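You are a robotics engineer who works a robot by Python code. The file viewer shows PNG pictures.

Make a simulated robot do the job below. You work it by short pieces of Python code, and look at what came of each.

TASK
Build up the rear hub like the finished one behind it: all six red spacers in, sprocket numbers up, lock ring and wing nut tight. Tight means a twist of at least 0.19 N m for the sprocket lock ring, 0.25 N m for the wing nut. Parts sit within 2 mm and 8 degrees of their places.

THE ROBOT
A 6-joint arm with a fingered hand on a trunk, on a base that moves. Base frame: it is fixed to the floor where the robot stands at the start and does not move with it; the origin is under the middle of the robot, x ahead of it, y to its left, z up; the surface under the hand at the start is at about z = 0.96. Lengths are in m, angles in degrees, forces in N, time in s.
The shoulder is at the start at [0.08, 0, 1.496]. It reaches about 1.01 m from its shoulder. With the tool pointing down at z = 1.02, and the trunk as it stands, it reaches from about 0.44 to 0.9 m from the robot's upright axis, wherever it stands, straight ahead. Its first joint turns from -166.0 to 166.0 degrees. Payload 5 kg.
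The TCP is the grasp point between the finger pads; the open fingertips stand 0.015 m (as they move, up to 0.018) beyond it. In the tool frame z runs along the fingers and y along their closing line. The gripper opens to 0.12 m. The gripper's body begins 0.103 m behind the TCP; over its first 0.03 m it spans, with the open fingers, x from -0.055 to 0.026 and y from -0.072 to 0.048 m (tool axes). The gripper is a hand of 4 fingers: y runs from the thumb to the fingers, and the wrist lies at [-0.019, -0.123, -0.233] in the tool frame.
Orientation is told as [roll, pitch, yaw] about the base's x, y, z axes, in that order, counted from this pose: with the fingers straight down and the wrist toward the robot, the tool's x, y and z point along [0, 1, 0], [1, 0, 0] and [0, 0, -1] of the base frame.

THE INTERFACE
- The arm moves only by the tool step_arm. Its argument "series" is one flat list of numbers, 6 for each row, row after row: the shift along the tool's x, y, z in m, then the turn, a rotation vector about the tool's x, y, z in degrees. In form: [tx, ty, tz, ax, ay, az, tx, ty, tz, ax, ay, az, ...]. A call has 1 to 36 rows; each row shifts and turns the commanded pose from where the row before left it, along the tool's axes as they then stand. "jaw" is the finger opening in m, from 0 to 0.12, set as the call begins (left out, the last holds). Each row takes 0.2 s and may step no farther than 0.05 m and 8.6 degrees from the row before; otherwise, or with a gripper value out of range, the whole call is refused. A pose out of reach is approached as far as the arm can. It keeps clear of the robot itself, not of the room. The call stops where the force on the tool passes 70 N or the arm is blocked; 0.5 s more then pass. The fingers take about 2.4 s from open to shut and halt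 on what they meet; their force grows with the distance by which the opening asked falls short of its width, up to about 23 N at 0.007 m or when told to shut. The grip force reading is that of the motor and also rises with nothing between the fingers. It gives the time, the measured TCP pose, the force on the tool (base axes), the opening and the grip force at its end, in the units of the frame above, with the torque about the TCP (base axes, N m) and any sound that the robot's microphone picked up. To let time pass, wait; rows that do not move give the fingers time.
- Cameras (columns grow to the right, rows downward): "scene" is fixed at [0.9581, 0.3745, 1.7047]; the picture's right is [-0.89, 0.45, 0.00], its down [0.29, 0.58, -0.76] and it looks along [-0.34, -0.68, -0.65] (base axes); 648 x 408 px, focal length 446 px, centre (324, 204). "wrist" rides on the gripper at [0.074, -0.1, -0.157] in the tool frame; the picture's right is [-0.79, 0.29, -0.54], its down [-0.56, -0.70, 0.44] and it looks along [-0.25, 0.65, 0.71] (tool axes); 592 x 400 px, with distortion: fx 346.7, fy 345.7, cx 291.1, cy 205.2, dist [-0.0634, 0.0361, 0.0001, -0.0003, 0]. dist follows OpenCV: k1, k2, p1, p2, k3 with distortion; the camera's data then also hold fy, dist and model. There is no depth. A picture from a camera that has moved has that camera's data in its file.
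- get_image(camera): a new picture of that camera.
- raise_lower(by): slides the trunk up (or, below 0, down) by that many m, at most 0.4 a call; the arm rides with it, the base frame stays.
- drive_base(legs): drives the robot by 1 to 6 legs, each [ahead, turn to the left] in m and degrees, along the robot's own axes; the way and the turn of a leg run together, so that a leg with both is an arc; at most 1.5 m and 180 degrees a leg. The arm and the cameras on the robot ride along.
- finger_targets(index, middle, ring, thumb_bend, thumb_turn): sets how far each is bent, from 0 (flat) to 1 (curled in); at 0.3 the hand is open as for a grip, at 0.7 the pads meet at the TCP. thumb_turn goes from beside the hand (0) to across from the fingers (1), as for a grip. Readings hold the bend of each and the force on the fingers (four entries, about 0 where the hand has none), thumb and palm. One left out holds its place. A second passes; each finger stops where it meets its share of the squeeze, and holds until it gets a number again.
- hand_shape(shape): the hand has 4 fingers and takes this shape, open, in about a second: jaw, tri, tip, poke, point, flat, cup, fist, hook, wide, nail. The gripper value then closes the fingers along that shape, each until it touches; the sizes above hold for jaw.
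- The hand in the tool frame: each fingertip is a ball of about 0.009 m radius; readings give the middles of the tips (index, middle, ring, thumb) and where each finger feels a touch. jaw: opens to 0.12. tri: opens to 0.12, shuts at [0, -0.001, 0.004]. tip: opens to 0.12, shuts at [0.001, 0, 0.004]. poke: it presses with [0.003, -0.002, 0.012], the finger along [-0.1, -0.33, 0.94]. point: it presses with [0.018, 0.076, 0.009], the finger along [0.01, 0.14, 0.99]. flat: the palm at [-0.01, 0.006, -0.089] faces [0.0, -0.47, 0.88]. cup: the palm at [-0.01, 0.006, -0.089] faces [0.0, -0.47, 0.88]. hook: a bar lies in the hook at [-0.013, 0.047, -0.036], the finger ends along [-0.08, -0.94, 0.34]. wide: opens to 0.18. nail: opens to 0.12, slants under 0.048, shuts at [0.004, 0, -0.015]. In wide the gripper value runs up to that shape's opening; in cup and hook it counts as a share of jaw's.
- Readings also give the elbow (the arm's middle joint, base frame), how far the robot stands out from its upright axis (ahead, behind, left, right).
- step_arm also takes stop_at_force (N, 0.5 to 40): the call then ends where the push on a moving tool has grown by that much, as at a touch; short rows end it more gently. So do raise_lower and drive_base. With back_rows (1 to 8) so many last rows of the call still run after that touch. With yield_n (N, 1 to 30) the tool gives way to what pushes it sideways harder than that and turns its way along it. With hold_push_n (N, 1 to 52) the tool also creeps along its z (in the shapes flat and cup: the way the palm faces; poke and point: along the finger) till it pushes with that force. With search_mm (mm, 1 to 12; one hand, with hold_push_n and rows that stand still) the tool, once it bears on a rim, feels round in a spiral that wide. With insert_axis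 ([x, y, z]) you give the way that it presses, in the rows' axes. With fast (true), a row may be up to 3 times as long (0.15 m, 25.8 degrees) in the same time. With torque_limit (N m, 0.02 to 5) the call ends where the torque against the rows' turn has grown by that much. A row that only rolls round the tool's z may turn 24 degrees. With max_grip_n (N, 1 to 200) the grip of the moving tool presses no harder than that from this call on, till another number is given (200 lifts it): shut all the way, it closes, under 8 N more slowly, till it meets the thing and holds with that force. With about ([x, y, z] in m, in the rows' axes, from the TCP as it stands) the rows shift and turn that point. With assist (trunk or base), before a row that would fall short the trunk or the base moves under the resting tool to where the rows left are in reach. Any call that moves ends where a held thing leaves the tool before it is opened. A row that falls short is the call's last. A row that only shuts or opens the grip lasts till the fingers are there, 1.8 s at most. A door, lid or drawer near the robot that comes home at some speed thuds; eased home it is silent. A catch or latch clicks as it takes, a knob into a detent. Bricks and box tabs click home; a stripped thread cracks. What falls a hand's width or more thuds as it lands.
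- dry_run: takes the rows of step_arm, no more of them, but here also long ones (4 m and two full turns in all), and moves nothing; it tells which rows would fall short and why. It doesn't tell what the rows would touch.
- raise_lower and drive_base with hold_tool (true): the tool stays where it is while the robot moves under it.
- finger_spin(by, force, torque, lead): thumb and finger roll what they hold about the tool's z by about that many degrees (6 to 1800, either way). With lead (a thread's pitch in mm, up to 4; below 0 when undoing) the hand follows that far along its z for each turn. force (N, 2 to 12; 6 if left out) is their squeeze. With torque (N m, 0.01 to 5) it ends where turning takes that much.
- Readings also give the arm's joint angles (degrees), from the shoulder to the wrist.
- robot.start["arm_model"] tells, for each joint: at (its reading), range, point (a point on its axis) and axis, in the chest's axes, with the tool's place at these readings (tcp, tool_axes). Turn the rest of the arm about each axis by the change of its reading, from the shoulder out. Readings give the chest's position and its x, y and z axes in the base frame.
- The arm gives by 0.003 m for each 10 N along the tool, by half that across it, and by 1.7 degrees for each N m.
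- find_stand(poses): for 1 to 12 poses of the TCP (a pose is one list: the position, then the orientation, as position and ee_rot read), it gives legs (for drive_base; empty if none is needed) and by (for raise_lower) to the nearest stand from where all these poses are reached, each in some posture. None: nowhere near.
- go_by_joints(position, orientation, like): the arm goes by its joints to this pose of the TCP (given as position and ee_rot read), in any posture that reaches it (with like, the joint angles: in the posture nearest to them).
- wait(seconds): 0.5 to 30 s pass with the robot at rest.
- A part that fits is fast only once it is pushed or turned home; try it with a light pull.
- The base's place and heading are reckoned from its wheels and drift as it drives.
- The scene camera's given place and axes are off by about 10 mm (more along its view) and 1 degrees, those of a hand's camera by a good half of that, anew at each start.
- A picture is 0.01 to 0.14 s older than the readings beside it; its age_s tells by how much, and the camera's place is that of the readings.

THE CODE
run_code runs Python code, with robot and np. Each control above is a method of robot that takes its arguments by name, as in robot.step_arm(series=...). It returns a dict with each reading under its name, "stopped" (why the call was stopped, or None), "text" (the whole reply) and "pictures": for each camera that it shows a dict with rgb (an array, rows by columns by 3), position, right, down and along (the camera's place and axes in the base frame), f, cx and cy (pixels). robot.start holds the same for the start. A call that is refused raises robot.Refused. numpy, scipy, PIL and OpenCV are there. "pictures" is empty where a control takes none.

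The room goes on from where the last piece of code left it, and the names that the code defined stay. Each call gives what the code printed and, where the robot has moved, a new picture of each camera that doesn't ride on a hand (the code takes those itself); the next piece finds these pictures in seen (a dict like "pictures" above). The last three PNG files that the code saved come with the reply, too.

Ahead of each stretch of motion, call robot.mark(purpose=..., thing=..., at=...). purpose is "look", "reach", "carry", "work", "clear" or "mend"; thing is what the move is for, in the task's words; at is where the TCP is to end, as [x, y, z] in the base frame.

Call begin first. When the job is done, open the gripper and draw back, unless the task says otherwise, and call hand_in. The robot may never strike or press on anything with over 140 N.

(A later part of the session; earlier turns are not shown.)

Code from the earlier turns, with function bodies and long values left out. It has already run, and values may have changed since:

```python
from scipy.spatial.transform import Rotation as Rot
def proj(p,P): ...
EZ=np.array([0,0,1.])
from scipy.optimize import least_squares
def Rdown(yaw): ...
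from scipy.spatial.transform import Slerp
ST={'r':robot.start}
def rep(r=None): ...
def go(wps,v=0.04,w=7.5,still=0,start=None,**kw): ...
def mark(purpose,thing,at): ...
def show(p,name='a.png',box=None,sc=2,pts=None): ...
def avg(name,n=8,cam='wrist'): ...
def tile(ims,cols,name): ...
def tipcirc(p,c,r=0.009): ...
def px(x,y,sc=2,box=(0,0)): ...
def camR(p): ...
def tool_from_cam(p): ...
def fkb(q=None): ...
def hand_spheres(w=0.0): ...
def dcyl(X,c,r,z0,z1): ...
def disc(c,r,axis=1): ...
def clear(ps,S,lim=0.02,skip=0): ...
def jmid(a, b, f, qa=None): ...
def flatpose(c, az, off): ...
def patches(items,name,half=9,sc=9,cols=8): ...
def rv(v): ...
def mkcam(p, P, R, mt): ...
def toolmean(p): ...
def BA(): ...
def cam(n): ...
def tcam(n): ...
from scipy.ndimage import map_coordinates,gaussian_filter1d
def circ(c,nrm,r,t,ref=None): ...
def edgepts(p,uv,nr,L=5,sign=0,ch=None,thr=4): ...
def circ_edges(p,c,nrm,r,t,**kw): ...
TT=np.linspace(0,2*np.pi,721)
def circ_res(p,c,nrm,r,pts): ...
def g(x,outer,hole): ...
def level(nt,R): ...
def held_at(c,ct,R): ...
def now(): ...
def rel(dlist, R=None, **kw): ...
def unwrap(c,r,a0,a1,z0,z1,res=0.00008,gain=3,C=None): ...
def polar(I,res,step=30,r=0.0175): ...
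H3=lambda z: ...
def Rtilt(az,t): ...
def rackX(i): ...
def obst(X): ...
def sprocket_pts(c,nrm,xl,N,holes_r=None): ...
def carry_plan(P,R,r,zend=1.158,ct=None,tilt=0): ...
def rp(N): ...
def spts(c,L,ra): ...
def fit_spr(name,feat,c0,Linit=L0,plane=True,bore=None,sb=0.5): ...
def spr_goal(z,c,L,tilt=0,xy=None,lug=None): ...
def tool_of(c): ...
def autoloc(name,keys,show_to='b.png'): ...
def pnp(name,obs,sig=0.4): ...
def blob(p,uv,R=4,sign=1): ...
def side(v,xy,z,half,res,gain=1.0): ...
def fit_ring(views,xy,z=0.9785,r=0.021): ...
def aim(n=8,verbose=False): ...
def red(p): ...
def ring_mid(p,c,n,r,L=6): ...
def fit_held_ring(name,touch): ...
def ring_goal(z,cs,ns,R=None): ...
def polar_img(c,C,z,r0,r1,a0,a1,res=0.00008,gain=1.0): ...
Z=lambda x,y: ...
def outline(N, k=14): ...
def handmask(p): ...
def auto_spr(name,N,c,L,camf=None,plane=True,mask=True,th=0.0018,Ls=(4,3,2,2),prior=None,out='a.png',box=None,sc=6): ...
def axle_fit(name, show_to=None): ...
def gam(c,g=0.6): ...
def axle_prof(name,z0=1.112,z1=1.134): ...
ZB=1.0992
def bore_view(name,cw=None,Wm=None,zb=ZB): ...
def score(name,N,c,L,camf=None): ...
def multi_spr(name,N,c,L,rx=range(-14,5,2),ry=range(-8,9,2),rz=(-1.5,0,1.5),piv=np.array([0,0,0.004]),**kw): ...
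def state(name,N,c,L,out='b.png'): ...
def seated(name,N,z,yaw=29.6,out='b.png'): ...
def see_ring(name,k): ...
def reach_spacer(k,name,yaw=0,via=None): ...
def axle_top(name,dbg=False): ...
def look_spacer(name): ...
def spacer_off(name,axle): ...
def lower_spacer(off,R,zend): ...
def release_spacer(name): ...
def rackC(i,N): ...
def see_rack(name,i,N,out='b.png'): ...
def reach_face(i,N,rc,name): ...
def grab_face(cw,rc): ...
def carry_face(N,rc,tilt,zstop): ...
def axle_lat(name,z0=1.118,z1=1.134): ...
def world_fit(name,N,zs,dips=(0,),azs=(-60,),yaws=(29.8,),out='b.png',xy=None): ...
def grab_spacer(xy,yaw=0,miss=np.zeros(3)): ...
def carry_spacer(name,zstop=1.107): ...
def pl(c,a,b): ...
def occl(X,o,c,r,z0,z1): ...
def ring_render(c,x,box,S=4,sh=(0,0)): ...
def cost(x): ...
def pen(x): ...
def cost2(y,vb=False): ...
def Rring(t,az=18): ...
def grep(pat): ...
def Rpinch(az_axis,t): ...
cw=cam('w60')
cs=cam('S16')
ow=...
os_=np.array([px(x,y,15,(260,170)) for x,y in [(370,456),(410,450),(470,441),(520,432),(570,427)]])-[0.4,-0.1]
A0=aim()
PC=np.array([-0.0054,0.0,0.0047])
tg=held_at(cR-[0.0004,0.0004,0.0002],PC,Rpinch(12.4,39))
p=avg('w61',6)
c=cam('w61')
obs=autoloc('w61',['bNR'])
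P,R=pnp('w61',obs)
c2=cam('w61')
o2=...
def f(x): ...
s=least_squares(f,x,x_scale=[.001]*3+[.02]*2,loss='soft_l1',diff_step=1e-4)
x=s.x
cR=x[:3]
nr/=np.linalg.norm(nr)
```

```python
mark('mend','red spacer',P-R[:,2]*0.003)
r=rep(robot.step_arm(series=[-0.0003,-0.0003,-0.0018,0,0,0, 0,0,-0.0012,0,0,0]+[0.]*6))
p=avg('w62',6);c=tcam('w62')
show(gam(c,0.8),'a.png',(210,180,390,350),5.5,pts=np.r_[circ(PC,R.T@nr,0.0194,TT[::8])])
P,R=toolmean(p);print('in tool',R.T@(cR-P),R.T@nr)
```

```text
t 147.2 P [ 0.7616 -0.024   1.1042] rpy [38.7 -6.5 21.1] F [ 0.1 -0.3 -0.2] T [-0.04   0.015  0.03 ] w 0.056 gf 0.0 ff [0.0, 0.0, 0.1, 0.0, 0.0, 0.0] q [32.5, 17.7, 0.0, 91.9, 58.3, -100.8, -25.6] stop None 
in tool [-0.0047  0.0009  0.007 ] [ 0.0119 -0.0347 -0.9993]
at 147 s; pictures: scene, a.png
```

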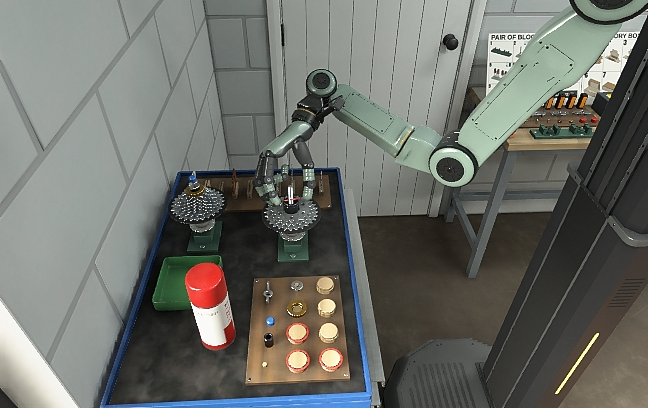

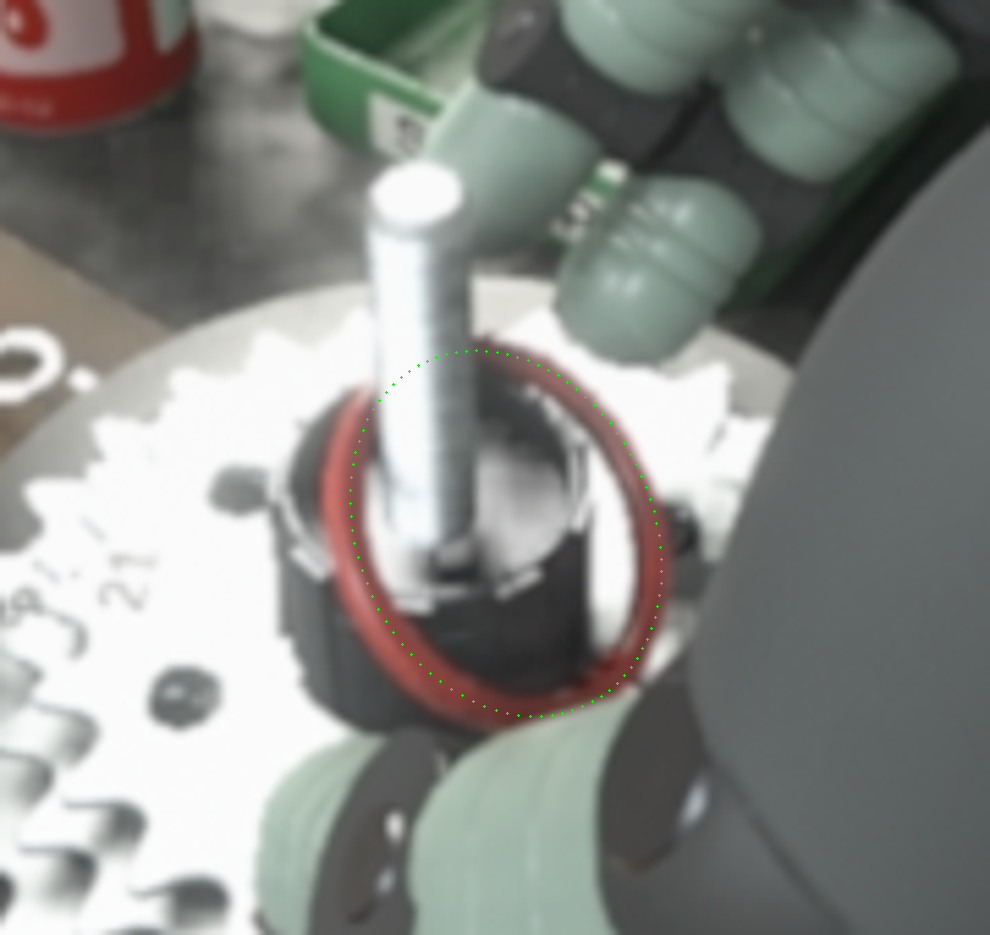

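```python
r=rep(robot.finger_targets(middle=0.60,thumb_bend=0.635));print(r['fingertips'],r.get('touch'),r['bend'])
p=avg('w63',6);c=tcam('w63');s=avg('S17',6,'scene')
show(gam(c,0.8),'a.png',(210,180,390,350),5.5,pts=np.r_[circ(PC,R.T@nr,0.0194,TT[::8])])
show(gam(cam('S17'),0.8),'b.png',(260,170,320,225),15)
```

```text
t 148.4 P [ 0.7602 -0.0242  1.1036] rpy [38.7 -6.5 21.1] F [-1.6 -1.3  0.3] T [-0.044  0.025  0.   ] w 0.0455 gf 4.6 ff [0.1, 3.2, 0.1, 0.0, 5.8, 0.0] q [32.5, 17.7, 0.0, 92.0, 58.3, -100.9, -25.6] stop None 
[[0.0114, 0.0358, 0.0051], [-0.0154, 0.0299, 0.0061], [-0.0324, -0.0086, -0.067], [0.0034, -0.0226, 0.004]] [None, [-0.0123, 0.0247, 0.0083], None, [0.0019, -0.0152, 0.0049]] [0.51, 0.55, 0.95, 0.62, 1.0]
at 148 s; pictures: scene, a.png, b.png
```

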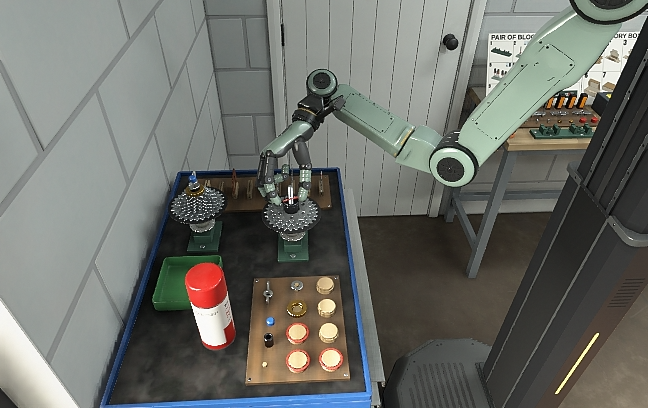

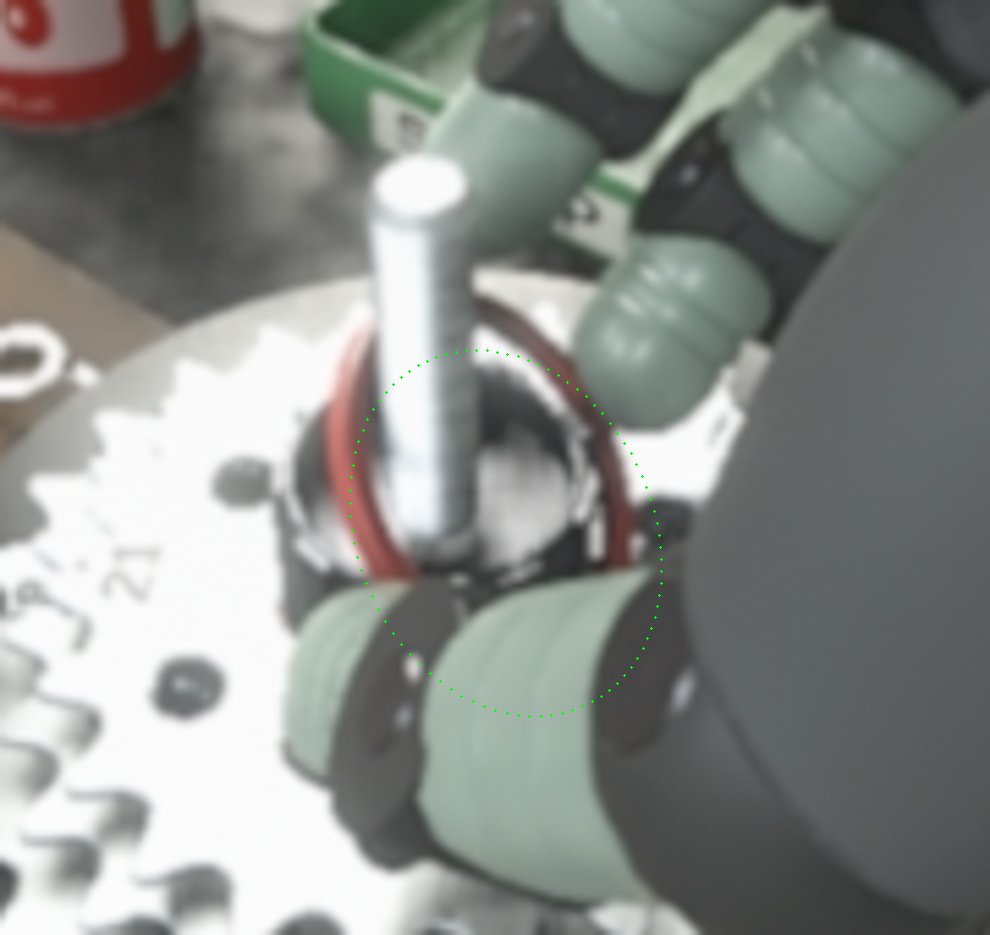

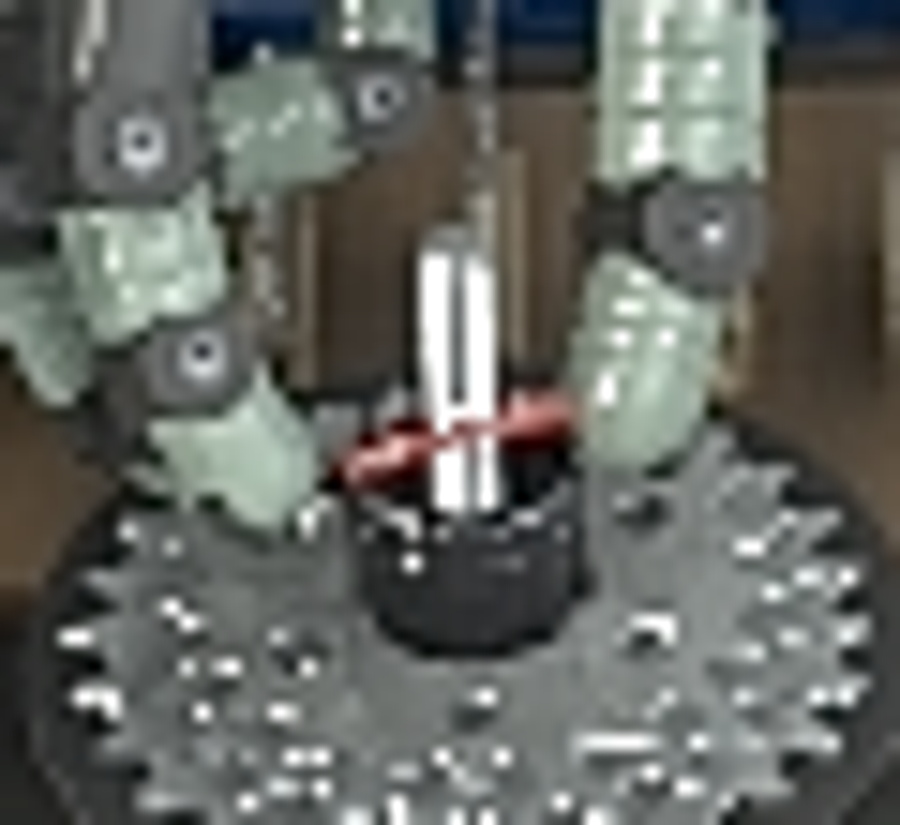

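```python
c=tcam('w63');T=np.array([t for t in r['touch'] if t is not None])
o3=np.array([px(x,y,5.5,(210,180)) for x,y in [(485,310),(530,340),(570,385),(600,440),(618,500),(620,550),(362,335),(346,390),(345,450),(360,510),(387,565)]])
obs=autoloc('w63',['bNR']);obs['axle']=px(420,185,5.5,(210,180));P,R=pnp('w63',obs)
os2=np.array([px(x,y,15,(260,170)) for x,y in [(360,468),(400,453),(470,436),(520,420),(560,413)]])-[0.4,-0.1]
f=lambda x:np.r_[circ_res(c,x[:3],[x[3],x[4],1],0.0194,o3)/0.6,circ_res(cs,P+R@x[:3],R@[x[3],x[4],1],0.0194,os2)/0.5,((T-x[:3])@np.array([x[3],x[4],1]))/0.0008,(np.linalg.norm(T-x[:3],axis=1)-0.0214)/0.0005]
s=least_squares(f,[-0.002,0.005,0.006,0,0],x_scale=[.001]*3+[.02]*2,loss='soft_l1');x=s.x;print(x[:3],np.degrees(x[3:]),s.fun.round(1))
n_=np.array([x[3],x[4],1]);print('index height over ring',(np.array([0.0114,0.031,0.0052])-x[:3])@n_,'world',(P+R@x[:3]-H3(ZB))*1000,-R@n_)
show(gam(c,0.8),'a.png',(210,180,390,350),5.5,pts=np.r_[circ(x[:3],n_,0.0194,TT[::8])])
```

```text
pnp ['bNR', 'axle'] [ 0.2  1.  -0.8 -0.3 -2.2 -1.2] [ 1.2 -0.9 -1.   0.5]
[-0.0017  0.0059  0.007 ] [ 4.993  -5.1809] [ 0.3 -0.2 -0.5 -0.5  0.1  0.5  1.3 -0.5 -0.5 -0.1  0.6  0.2 -0.1  0.3 -0.1  0.1 -1.6  0.2  0.5  0.2]
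index height over ring -0.002915692479670933 world [ 4.5747 -3.9801 -1.6491] [ 0.2524 -0.6436  0.7334]
at 148 s; pictures: a.png
```

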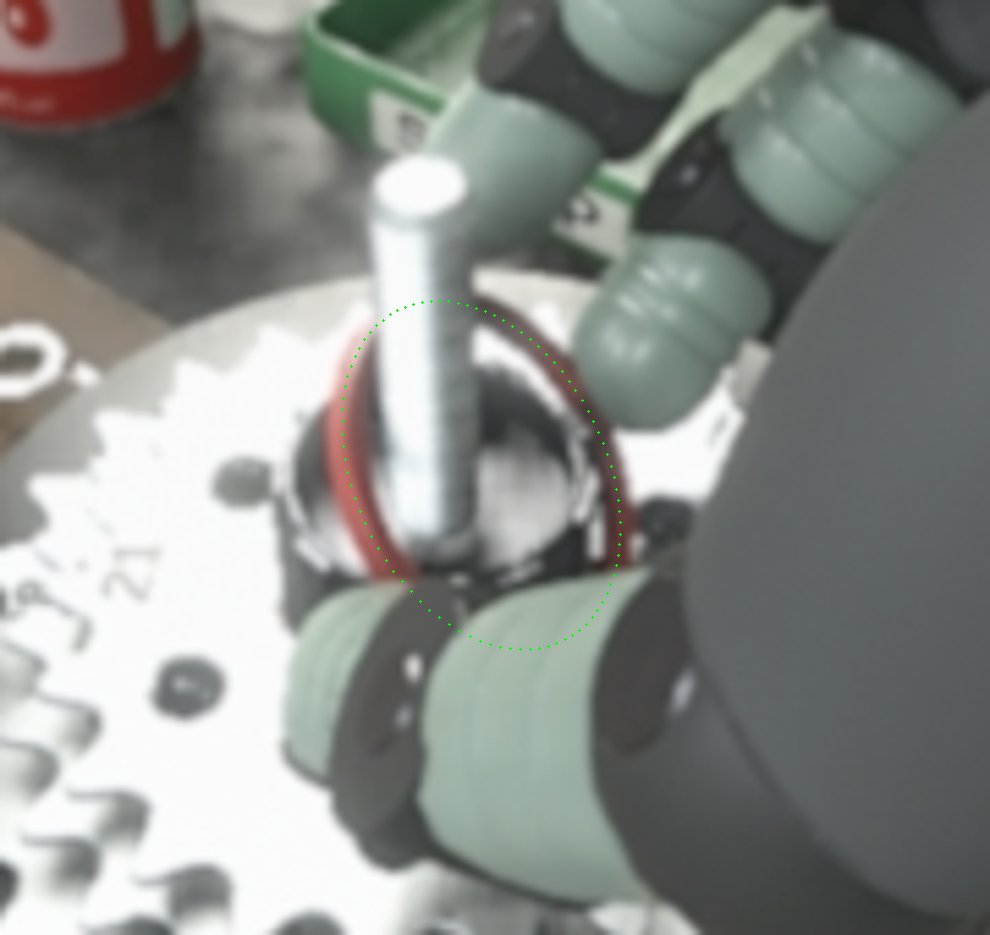

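```python
r=rep(robot.finger_targets(index=0.575));print(r['fingertips'],r.get('touch'),r['bend'])
p=avg('w64',6);c=tcam('w64')
show(gam(c,0.8),'a.png',(210,180,390,350),5.5,pts=np.r_[circ(x[:3],n_,0.0194,TT[::8])])
```

```text
t 149.3 P [ 0.7599 -0.024   1.1038] rpy [38.7 -6.6 21.2] F [-2.2 -2.3  2.1] T [-0.025  0.033  0.04 ] w 0.0405 gf 5.3 ff [1.2, 3.1, 0.1, 0.0, 7.0, 0.0] q [32.5, 17.7, 0.0, 92.0, 58.3, -100.9, -25.5] stop None 
[[0.0082, 0.0328, 0.0051], [-0.0149, 0.0313, 0.0058], [-0.0324, -0.0086, -0.067], [0.0022, -0.0216, 0.0034]] [[0.0062, 0.0259, 0.0071], [-0.0117, 0.024, 0.0089], None, [0.0014, -0.0142, 0.0044]] [0.54, 0.55, 0.95, 0.62, 1.0]
at 149 s; pictures: scene, a.png
```

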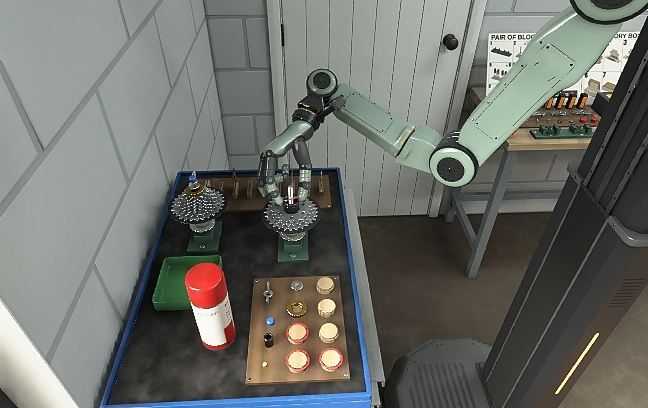

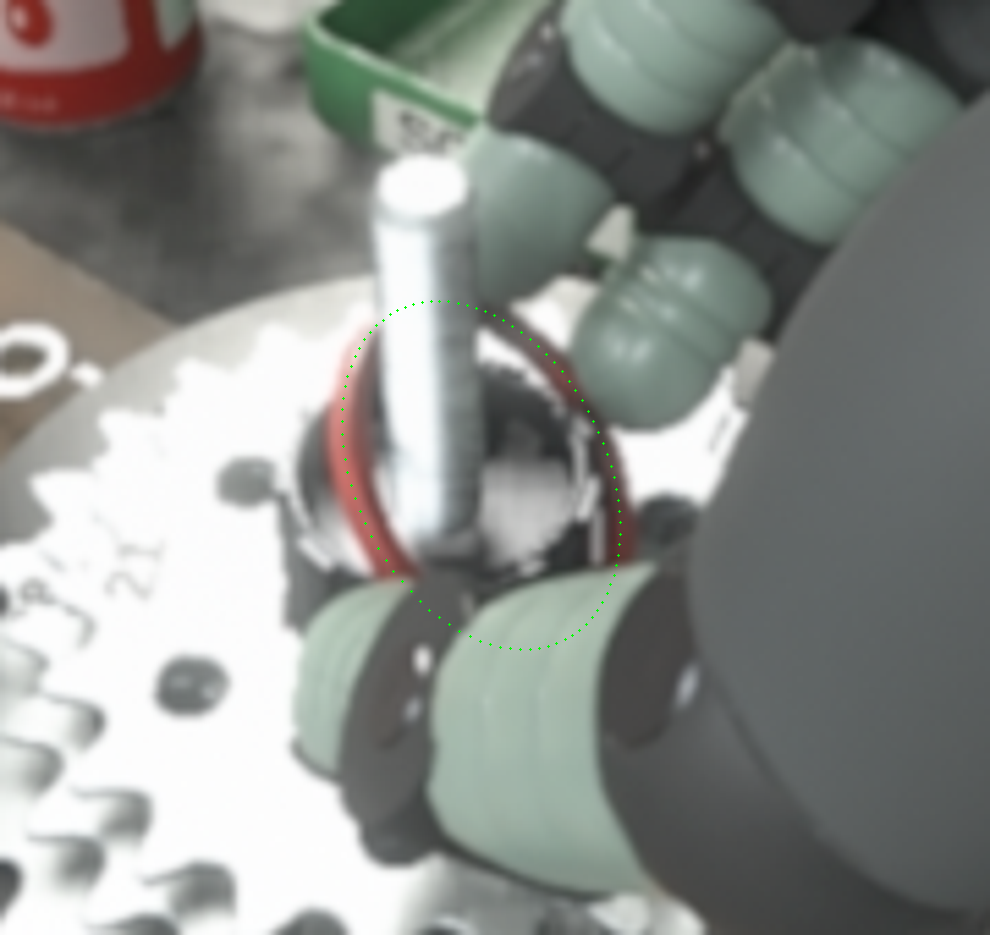

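```python
A0=aim();ct=x[:3].copy();c0=A0[0]+A0[1]@ct
Re=level(n_,Rdown(0));sl=Slerp([0,1],Rot.from_matrix([A0[1],Re]));Ri=lambda t:sl(t).as_matrix()
print((c0-H3(ZB))*1000)
wps=[held_at(c0+[-0.0012,-0.0012,0.003],ct,Ri(0.02)),held_at(H3(ZB)+[0.003,-0.005,0.0045],ct,Ri(0.25)),held_at(H3(ZB)+[0.0015,-0.003,0.007],ct,Ri(0.6)),held_at(H3(ZB)+[0,-0.0005,0.008],ct,Re)]
mark('mend','red spacer',wps[-1][0])
r=go(wps,v=0.003,w=5.5,start=A0,still=1);print(r['fingertips'],r.get('touch'))
p=avg('w65',6);show(gam(p,0.8),'a.png',(210,180,390,350),5.5)
```

```text
[ 5.5837 -4.1822 -0.5771]
rows 12 margin [131.  69.  20. 106.  14. 147.] err 0.0 maxstep [4. 2. 5. 7. 2. 2.] end [  9.   3. 127.   2. -87. -10.]
t 152.2 P [ 0.7541 -0.0114  1.1135] rpy [-5.  -4.9  0.6] F [ 0.6  1.  -0.2] T [ 0.026 -0.01  -0.02 ] w 0.033 gf 3.6 ff [0.3, 3.8, 0.0, 0.1, 3.5, 0.1] q [8.8, 2.8, 0.0, 126.4, 2.2, -87.1, -9.9] stop None 
[[0.0086, 0.0292, 0.0048], [-0.0149, 0.0301, 0.0058], [-0.0324, -0.0086, -0.067], [0.0008, -0.0181, 0.0025]] [None, [-0.0097, 0.0289, 0.0163], None, [0.0, -0.0101, 0.0054]]
at 152 s; pictures: scene, a.png
```

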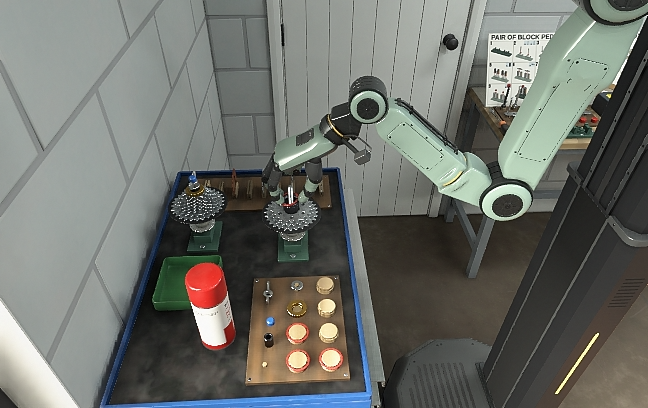

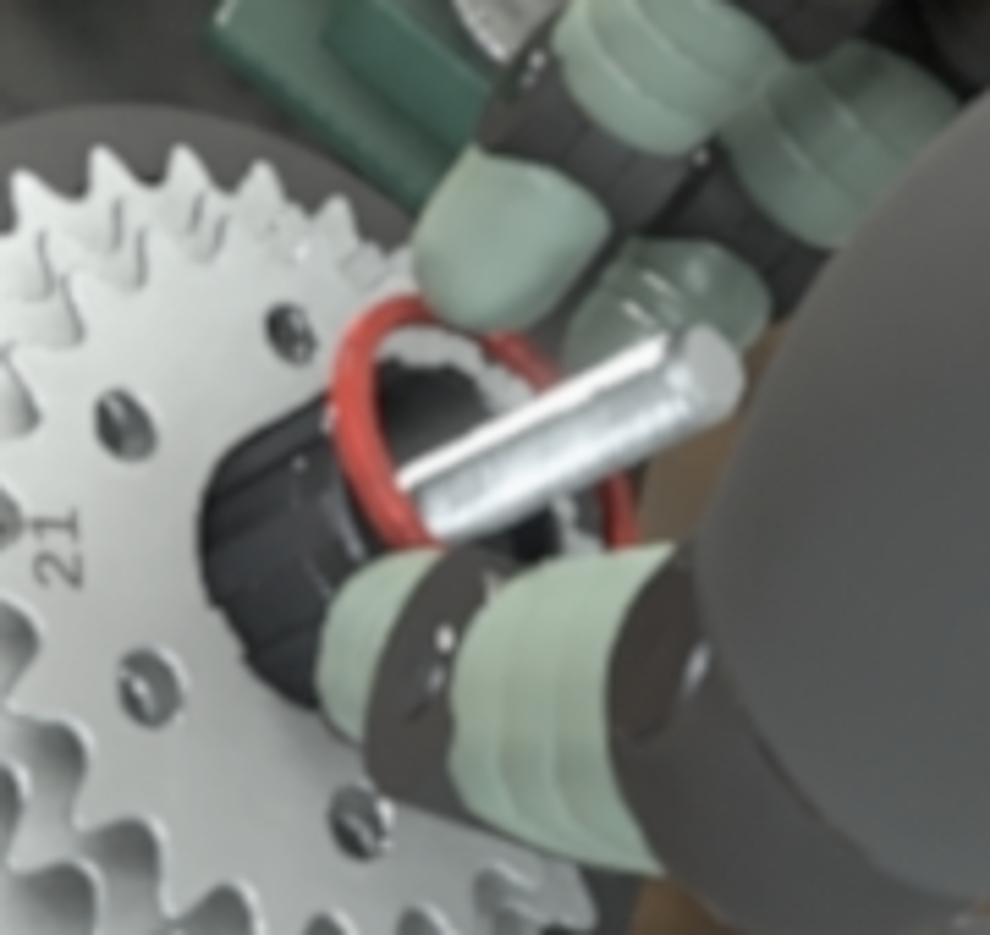

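```python
s=avg('S18',8,'scene');cs=cam('S18');c=tcam('w65');T=np.array([t for t in r['touch'] if t is not None])
obs=autoloc('w65',['bFR','refL']);obs['axle']=px(703,375,5.5,(210,180));P,R=pnp('w65',obs)
o3=np.array([px(x,y,5.5,(210,180)) for x,y in [(405,310),(368,330),(352,380),(356,440),(375,490),(400,525),(500,345),(540,372),(617,490),(624,530)]])
f=lambda x:np.r_[circ_res(c,x[:3],[x[3],x[4],1],0.0194,o3)/0.6,((T-x[:3])@np.array([x[3],x[4],1]))/0.0015,(np.linalg.norm(T-x[:3],axis=1)-0.0214)/0.001]
s=least_squares(f,[-0.002,0.008,0.009,0,-0.2],x_scale=[.001]*3+[.02]*2,loss='soft_l1');x=s.x;print(x[:3],np.degrees(np.arctan(x[3:])),s.fun.round(1))
n_=np.array([x[3],x[4],1]);n_/=np.linalg.norm(n_);print('world',(P+R@x[:3]-H3(ZB))*1000,-R@n_)
show(gam(cam('w65'),0.8),'a.png',(210,180,390,350),5.5,pts=np.r_[circ(P+R@x[:3],R@n_,0.0194,TT[::8]),circ(H3(ZB),EZ,0.0172,TT[::12]),P+T@R.T])
show(gam(cs,0.8),'b.png',(260,170,320,225),15,pts=np.r_[circ(P+R@x[:3],R@n_,0.0194,TT[::12])])
```

```text
pnp ['bFR', 'refL', 'axle'] [ 0.5  1.2  0.5 -0.6  3.1 -0.2] [-1.5  0.3  0.5  2.2  0.3 -1.9]
[-0.0035  0.0097  0.0107] [  1.0963 -15.9442] [ 0.8  0.4 -1.1 -0.1  0.6  0.  -1.3 -0.1  0.4  0.1 -0.   0.3 -0.5 -0.6]
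world [ 4.4275 -1.0346  5.3698] [0.1944 0.0682 0.9785]
at 152 s; pictures: a.png, b.png
```

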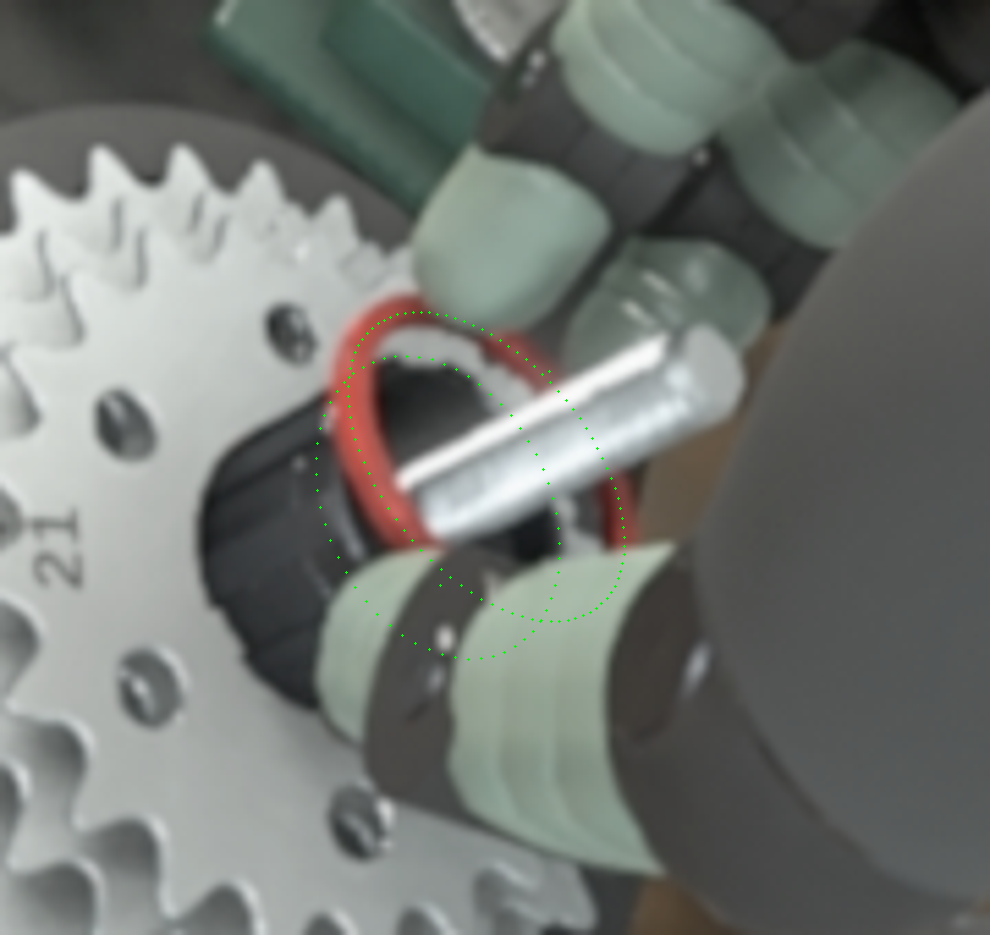

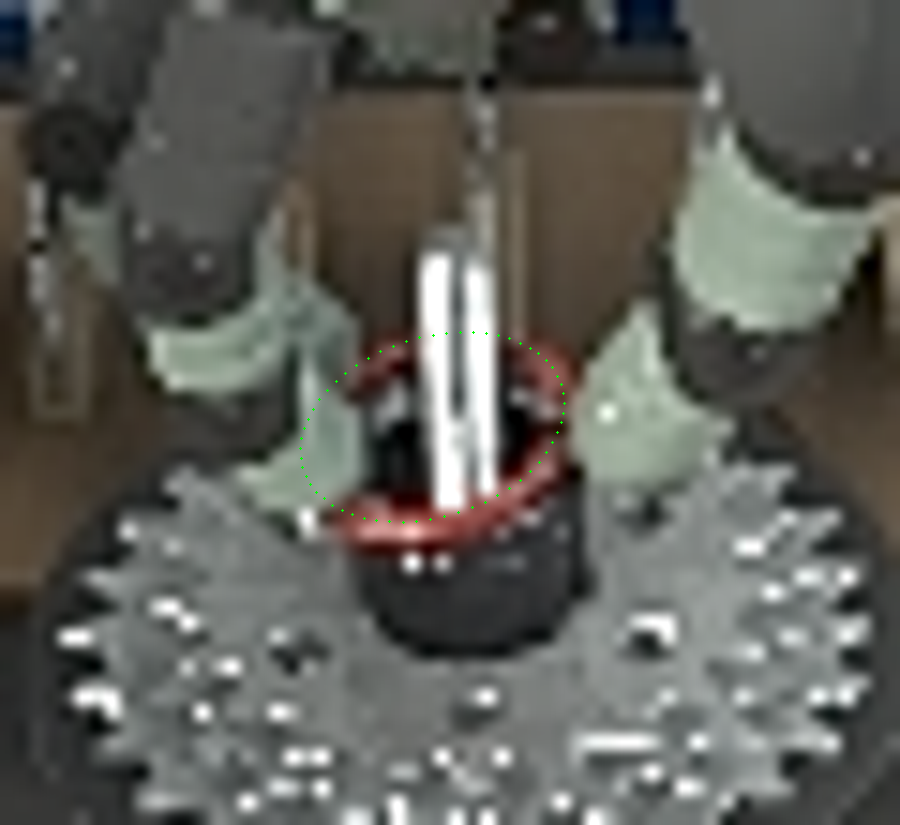

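```python
print(proj(cs,H3(1.085)),px(471.5,560,15,(260,170)),proj(cs,H3(1.1386)),px(452,243,15,(260,170)),proj(cs,H3(1.0753)+[0,0.0172,0]),px(475,658,15,(260,170)))
cw=cam('w65')
os3=np.array([px(x_,y,15,(260,170)) for x_,y in [(350,525),(400,530),(450,527),(500,507),(540,478),(362,378),(395,353),(515,345),(548,365),(567,395)]])-[0.4,0.1]
Tw=P+T@R.T
f=lambda x:np.r_[circ_res(cw,x[:3],[x[3],x[4],1],0.0194,o3)/0.6,circ_res(cs,x[:3],[x[3],x[4],1],0.0194,os3)/0.4,((Tw-x[:3])@np.array([x[3],x[4],1]))/0.0015,(np.linalg.norm(Tw-x[:3],axis=1)-0.0214)/0.001]
s=least_squares(f,[*(P+R@x[:3]),0.2,0.07],x_scale=[.001]*3+[.02]*2,loss='soft_l1');xw=s.x;print((xw[:3]-H3(ZB))*1000,np.degrees(np.arctan(xw[3:])),s.fun.round(1))
```

```text
[[290.7422 205.1186]] (290.96666666666664, 206.86666666666667) [[289.6867 185.5782]] (289.6666666666667, 185.73333333333335) [[290.8603 213.6608]] (291.2, 213.4)
[ 4.8675 -1.0617  4.8607] [11.6784  4.7507] [-0.9  0.2  2.   0.7 -0.2  0.1  0.9 -0.3 -0.6 -0.3 -1.1 -0.4 -1.  -1.  -1.1  1.6  0.6  0.4  0.3 -0.3  0.3 -0.1 -1.  -0. ]
at 152 s; pictures: none, as the robot has not moved
```

```python
A0=aim();ct=R.T@(xw[:3]-P);nt=R.T@np.array([xw[3],xw[4],1.]);nt/=np.linalg.norm(nt)
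Rl=level(nt,A0[1]);Re=Slerp([0,1],Rot.from_matrix([A0[1],Rl]))(0.8).as_matrix()
c0=A0[0]+A0[1]@ct;tg=held_at(c0+[-0.0046,0.0005,0.0003],ct,Re)
mark('mend','red spacer',tg[0])
r=go([tg],v=0.0025,w=3,start=A0,still=1);print(r['fingertips'],r.get('touch'))
p=avg('w66',6);s=avg('S19',8,'scene');P,R=toolmean(p);print((P+R@ct-H3(ZB))*1000,R@nt)
show(gam(cam('w66'),0.8),'a.png',(210,180,390,350),5.5,pts=np.r_[circ(P+R@ct,R@nt,0.0194,TT[::8]),circ(H3(ZB),EZ,0.0172,TT[::12]),circ(H3(1.1386),EZ,0.005,TT[::20])])
show(gam(cam('S19'),0.8),'b.png',(260,170,320,225),15)
```

```text
rows 5 margin [152.  62.  18. 155.  30. 161.] err 0.0 maxstep [1. 2. 1. 2. 3. 0.] end [ 12.  -4. 129.   9. -74. -11.]
t 154.3 P [ 0.7487 -0.0133  1.1128] rpy [ -1.3 -14.1  -0.5] F [0.4 1.1 0.5] T [0.   0.   0.02] w 0.0326 gf 3.6 ff [0.2, 3.6, 0.1, 0.0, 3.4, 0.0] q [12.2, -4.3, 0.0, 129.0, 8.4, -74.1, -10.4] stop None 
[[0.0086, 0.0292, 0.0048], [-0.0156, 0.031, 0.0062], [-0.0324, -0.0086, -0.067], [0.0008, -0.0181, 0.0025]] [None, [-0.0101, 0.0294, 0.0159], None, [-0.0002, -0.0102, 0.0042]]
[-0.5018 -3.0735  5.5737] [0.0391 0.016  0.9991]
at 154 s; pictures: scene, a.png, b.png
```

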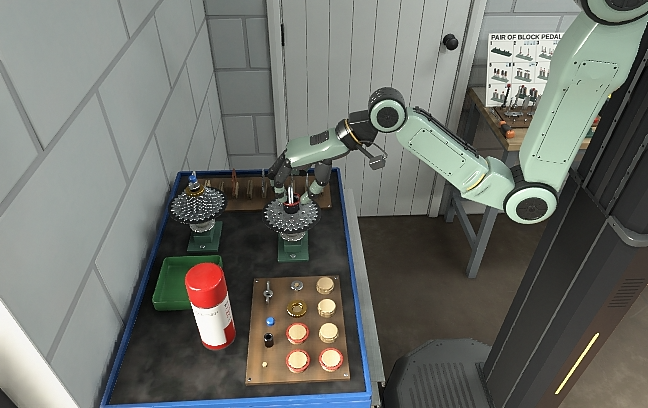

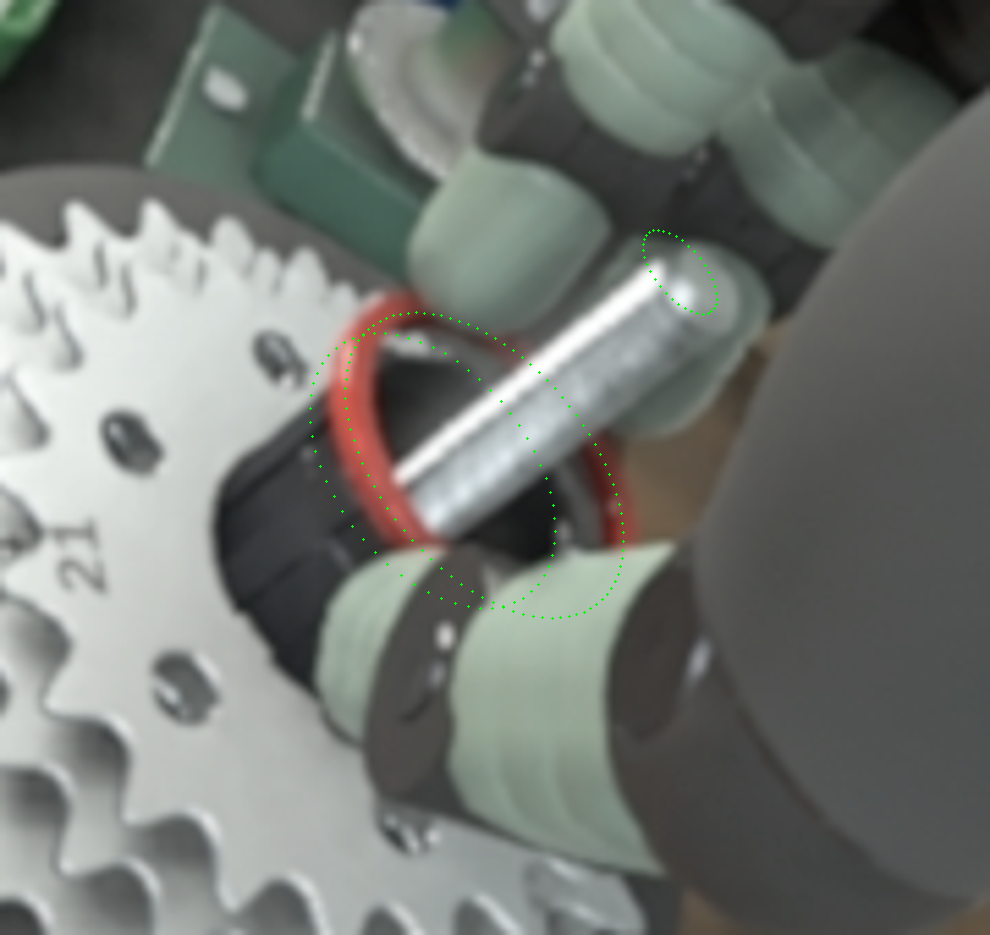

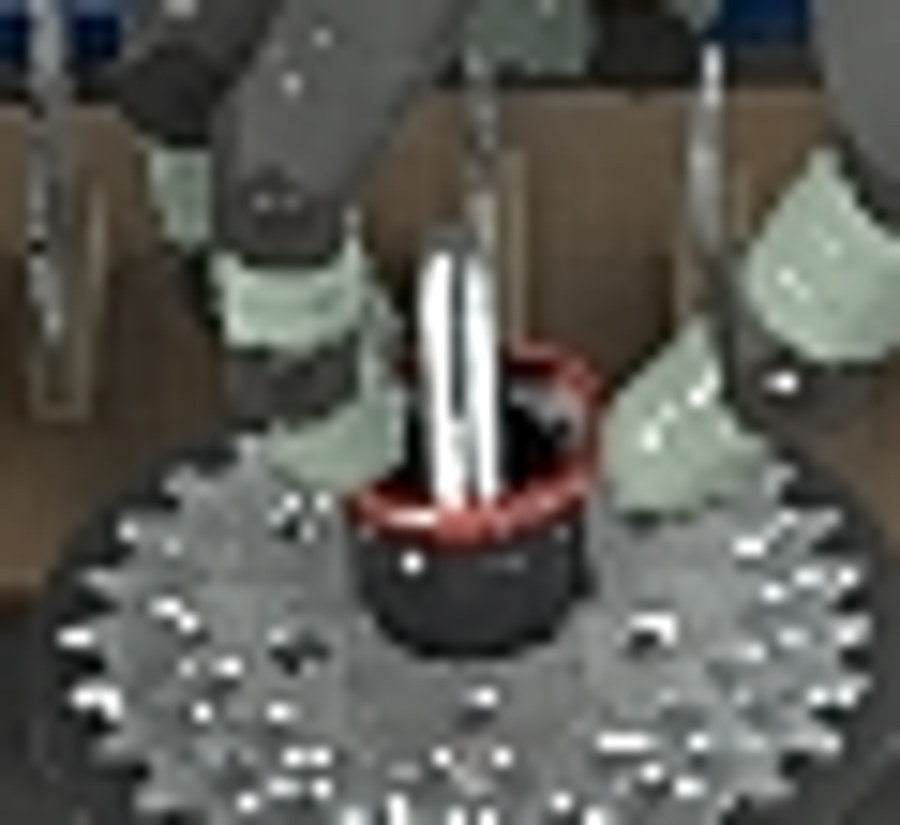

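```python
cs=cam('S19');T=np.array([t for t in r['touch'] if t is not None])
obs=autoloc('w66',['bFR','refL']);obs['axle']=px(697,290,5.5,(210,180));P,R=pnp('w66',obs);cw=cam('w66')
def ring_ridge(c,cen,n,L):
    t=TT[:-1:8];uv=proj(c,circ(cen,n,0.0194,t));tg=proj(c,circ(cen,n,0.0194,t+0.01))-uv;nr_=np.stack([tg[:,1],-tg[:,0]],1);nr_/=np.linalg.norm(nr_,axis=1)[:,None]
    G=red(c);s=np.arange(-L,L+.01,0.1);out=[]
    for a,m in zip(uv,nr_):
        pr=map_coordinates(G,[a[1]+s*m[1],a[0]+s*m[0]],order=1)
        if pr.max()>35 and pr[0]<0.3*pr.max() and pr[-1]<0.3*pr.max():
            k=np.where(pr>0.35*pr.max())[0];out.append(a+m*(s[k[0]]+s[k[-1]])/2)
    return np.array(out)
o3=np.array([px(x_,y,5.5,(210,180)) for x_,y in [(400,305),(364,330),(349,380),(353,440),(373,490),(400,527),(598,455),(615,490),(624,530)]])
os3=ring_ridge(cs,H3(ZB+0.004),EZ,3.5)-[0.25,0.0];print(len(os3))
Tw=P+T@R.T
f=lambda x:np.r_[circ_res(cw,x[:3],[x[3],x[4],1],0.0194,o3)/0.6,circ_res(cs,x[:3],[x[3],x[4],1],0.0194,os3)/0.5,((Tw-x[:3])@np.array([x[3],x[4],1]))/0.0015,(np.linalg.norm(Tw-x[:3],axis=1)-0.0214)/0.001]
s=least_squares(f,[*(P+R@ct),0.05,0.0],x_scale=[.001]*3+[.02]*2,loss='soft_l1');xw=s.x;print((xw[:3]-H3(ZB))*1000,np.degrees(np.arctan(xw[3:])),s.fun.round(1));print((P+R@ct-H3(ZB))*1000,(Tw-H3(ZB))*1000)
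nw=[xw[3],xw[4],1]
show(gam(cw,0.7),'a.png',(240,210,350,310),9,pts=np.r_[circ(xw[:3],nw,0.0194,TT[::8]),circ(H3(ZB),EZ,0.0172,TT[::12]),circ(H3(1.0753),EZ,0.0172,TT[::12]),circ(H3(1.1386),EZ,0.005,TT[::20])])
show(gam(cs,0.8),'b.png',(270,180,310,220),22,pts=np.r_[circ(xw[:3],nw,0.0194,TT[::8])])
```

```text
pnp ['bFR', 'refL', 'axle'] [ 0.2  2.3  0.  -0.8  3.3 -0.1] [-0.9  0.5  0.2  1.8 -0.1 -1.8]
8
[-0.3451 -0.2821  5.7748] [2.4493 1.5318] [-1.7  0.6  2.2  0.6 -0.3 -0.1  0.9  0.  -0.5 -0.9 -1.1 -1.  -0.7 -0.6 -0.5 -0.3 -0.4  0.5  0.6 -0.4  0.3]
[-0.3404 -0.7686  5.5818] [[ 19.3726  -7.6439   5.8971]
 [-21.7287   2.9038   7.4741]]
at 154 s; pictures: a.png, b.png
```

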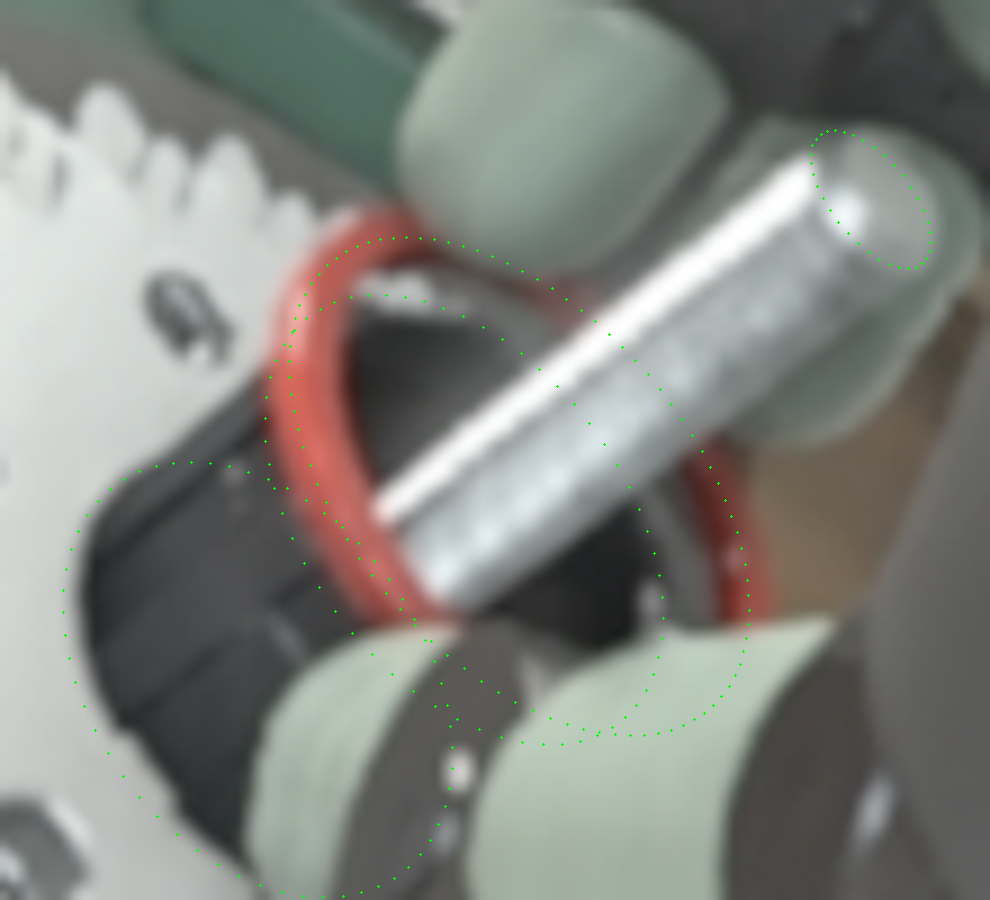

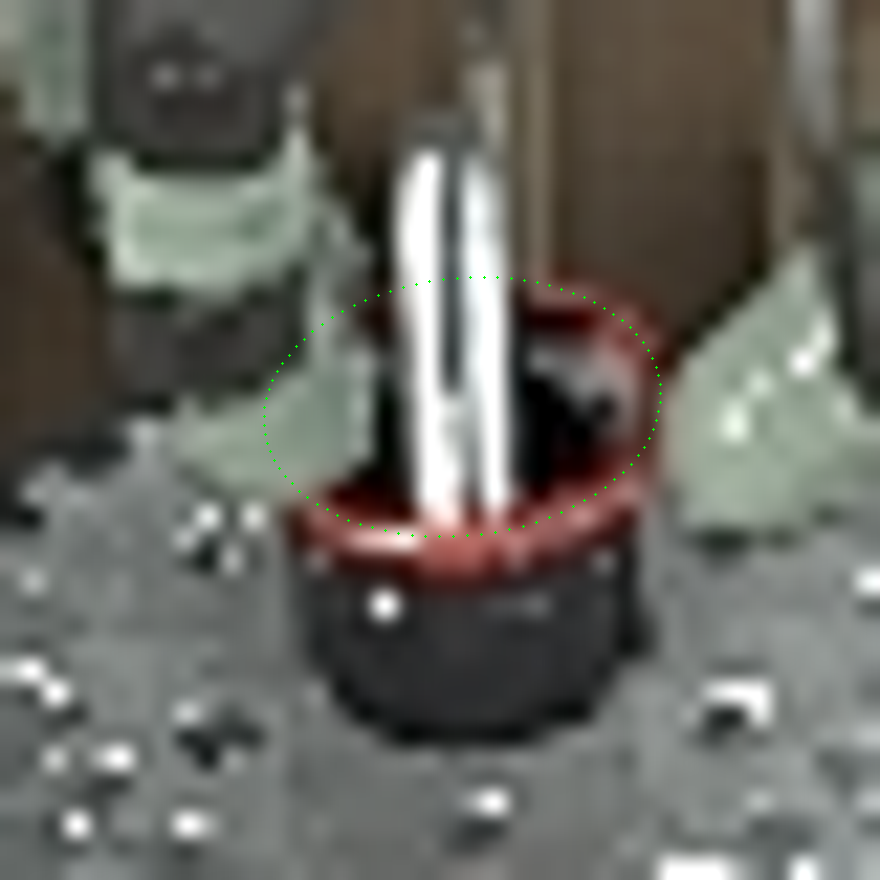

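```python
mark('mend','red spacer',P-[0,0,0.009])
r=rel([[0,0,-0.003]]*3,R,stop_at_force=3);print(r['fingertips'],r.get('touch'))
p=avg('w67',6);s=avg('S20',8,'scene');P,R=toolmean(p);print((P+R@ct-H3(ZB))*1000,R@nt)
show(gam(cam('w67'),0.7),'a.png',(220,190,370,330),7)
show(gam(cam('S20'),0.8),'b.png',(270,180,310,220),22)
```

```text
t 155.4 P [ 0.7496 -0.0119  1.1047] rpy [ -1.3 -14.1  -0.5] F [-0.9  0.8  1.1] T [ 0.011 -0.05  -0.02 ] w 0.0328 gf 4.2 ff [1.1, 3.1, 0.0, 0.1, 3.8, 0.0] q [12.0, -4.8, 0.0, 127.8, 8.3, -72.4, -10.5] stop None 
[[0.0086, 0.0292, 0.0048], [-0.0152, 0.0296, 0.006], [-0.0324, -0.0086, -0.067], [0.0008, -0.0181, 0.0025]] [[0.0061, 0.0237, 0.0097], [-0.0101, 0.0283, 0.0157], None, [-0.0004, -0.0104, 0.005]]
[ 1.3701 -2.0242 -2.5805] [0.039  0.0171 0.9991]
at 155 s; pictures: scene, a.png, b.png
```

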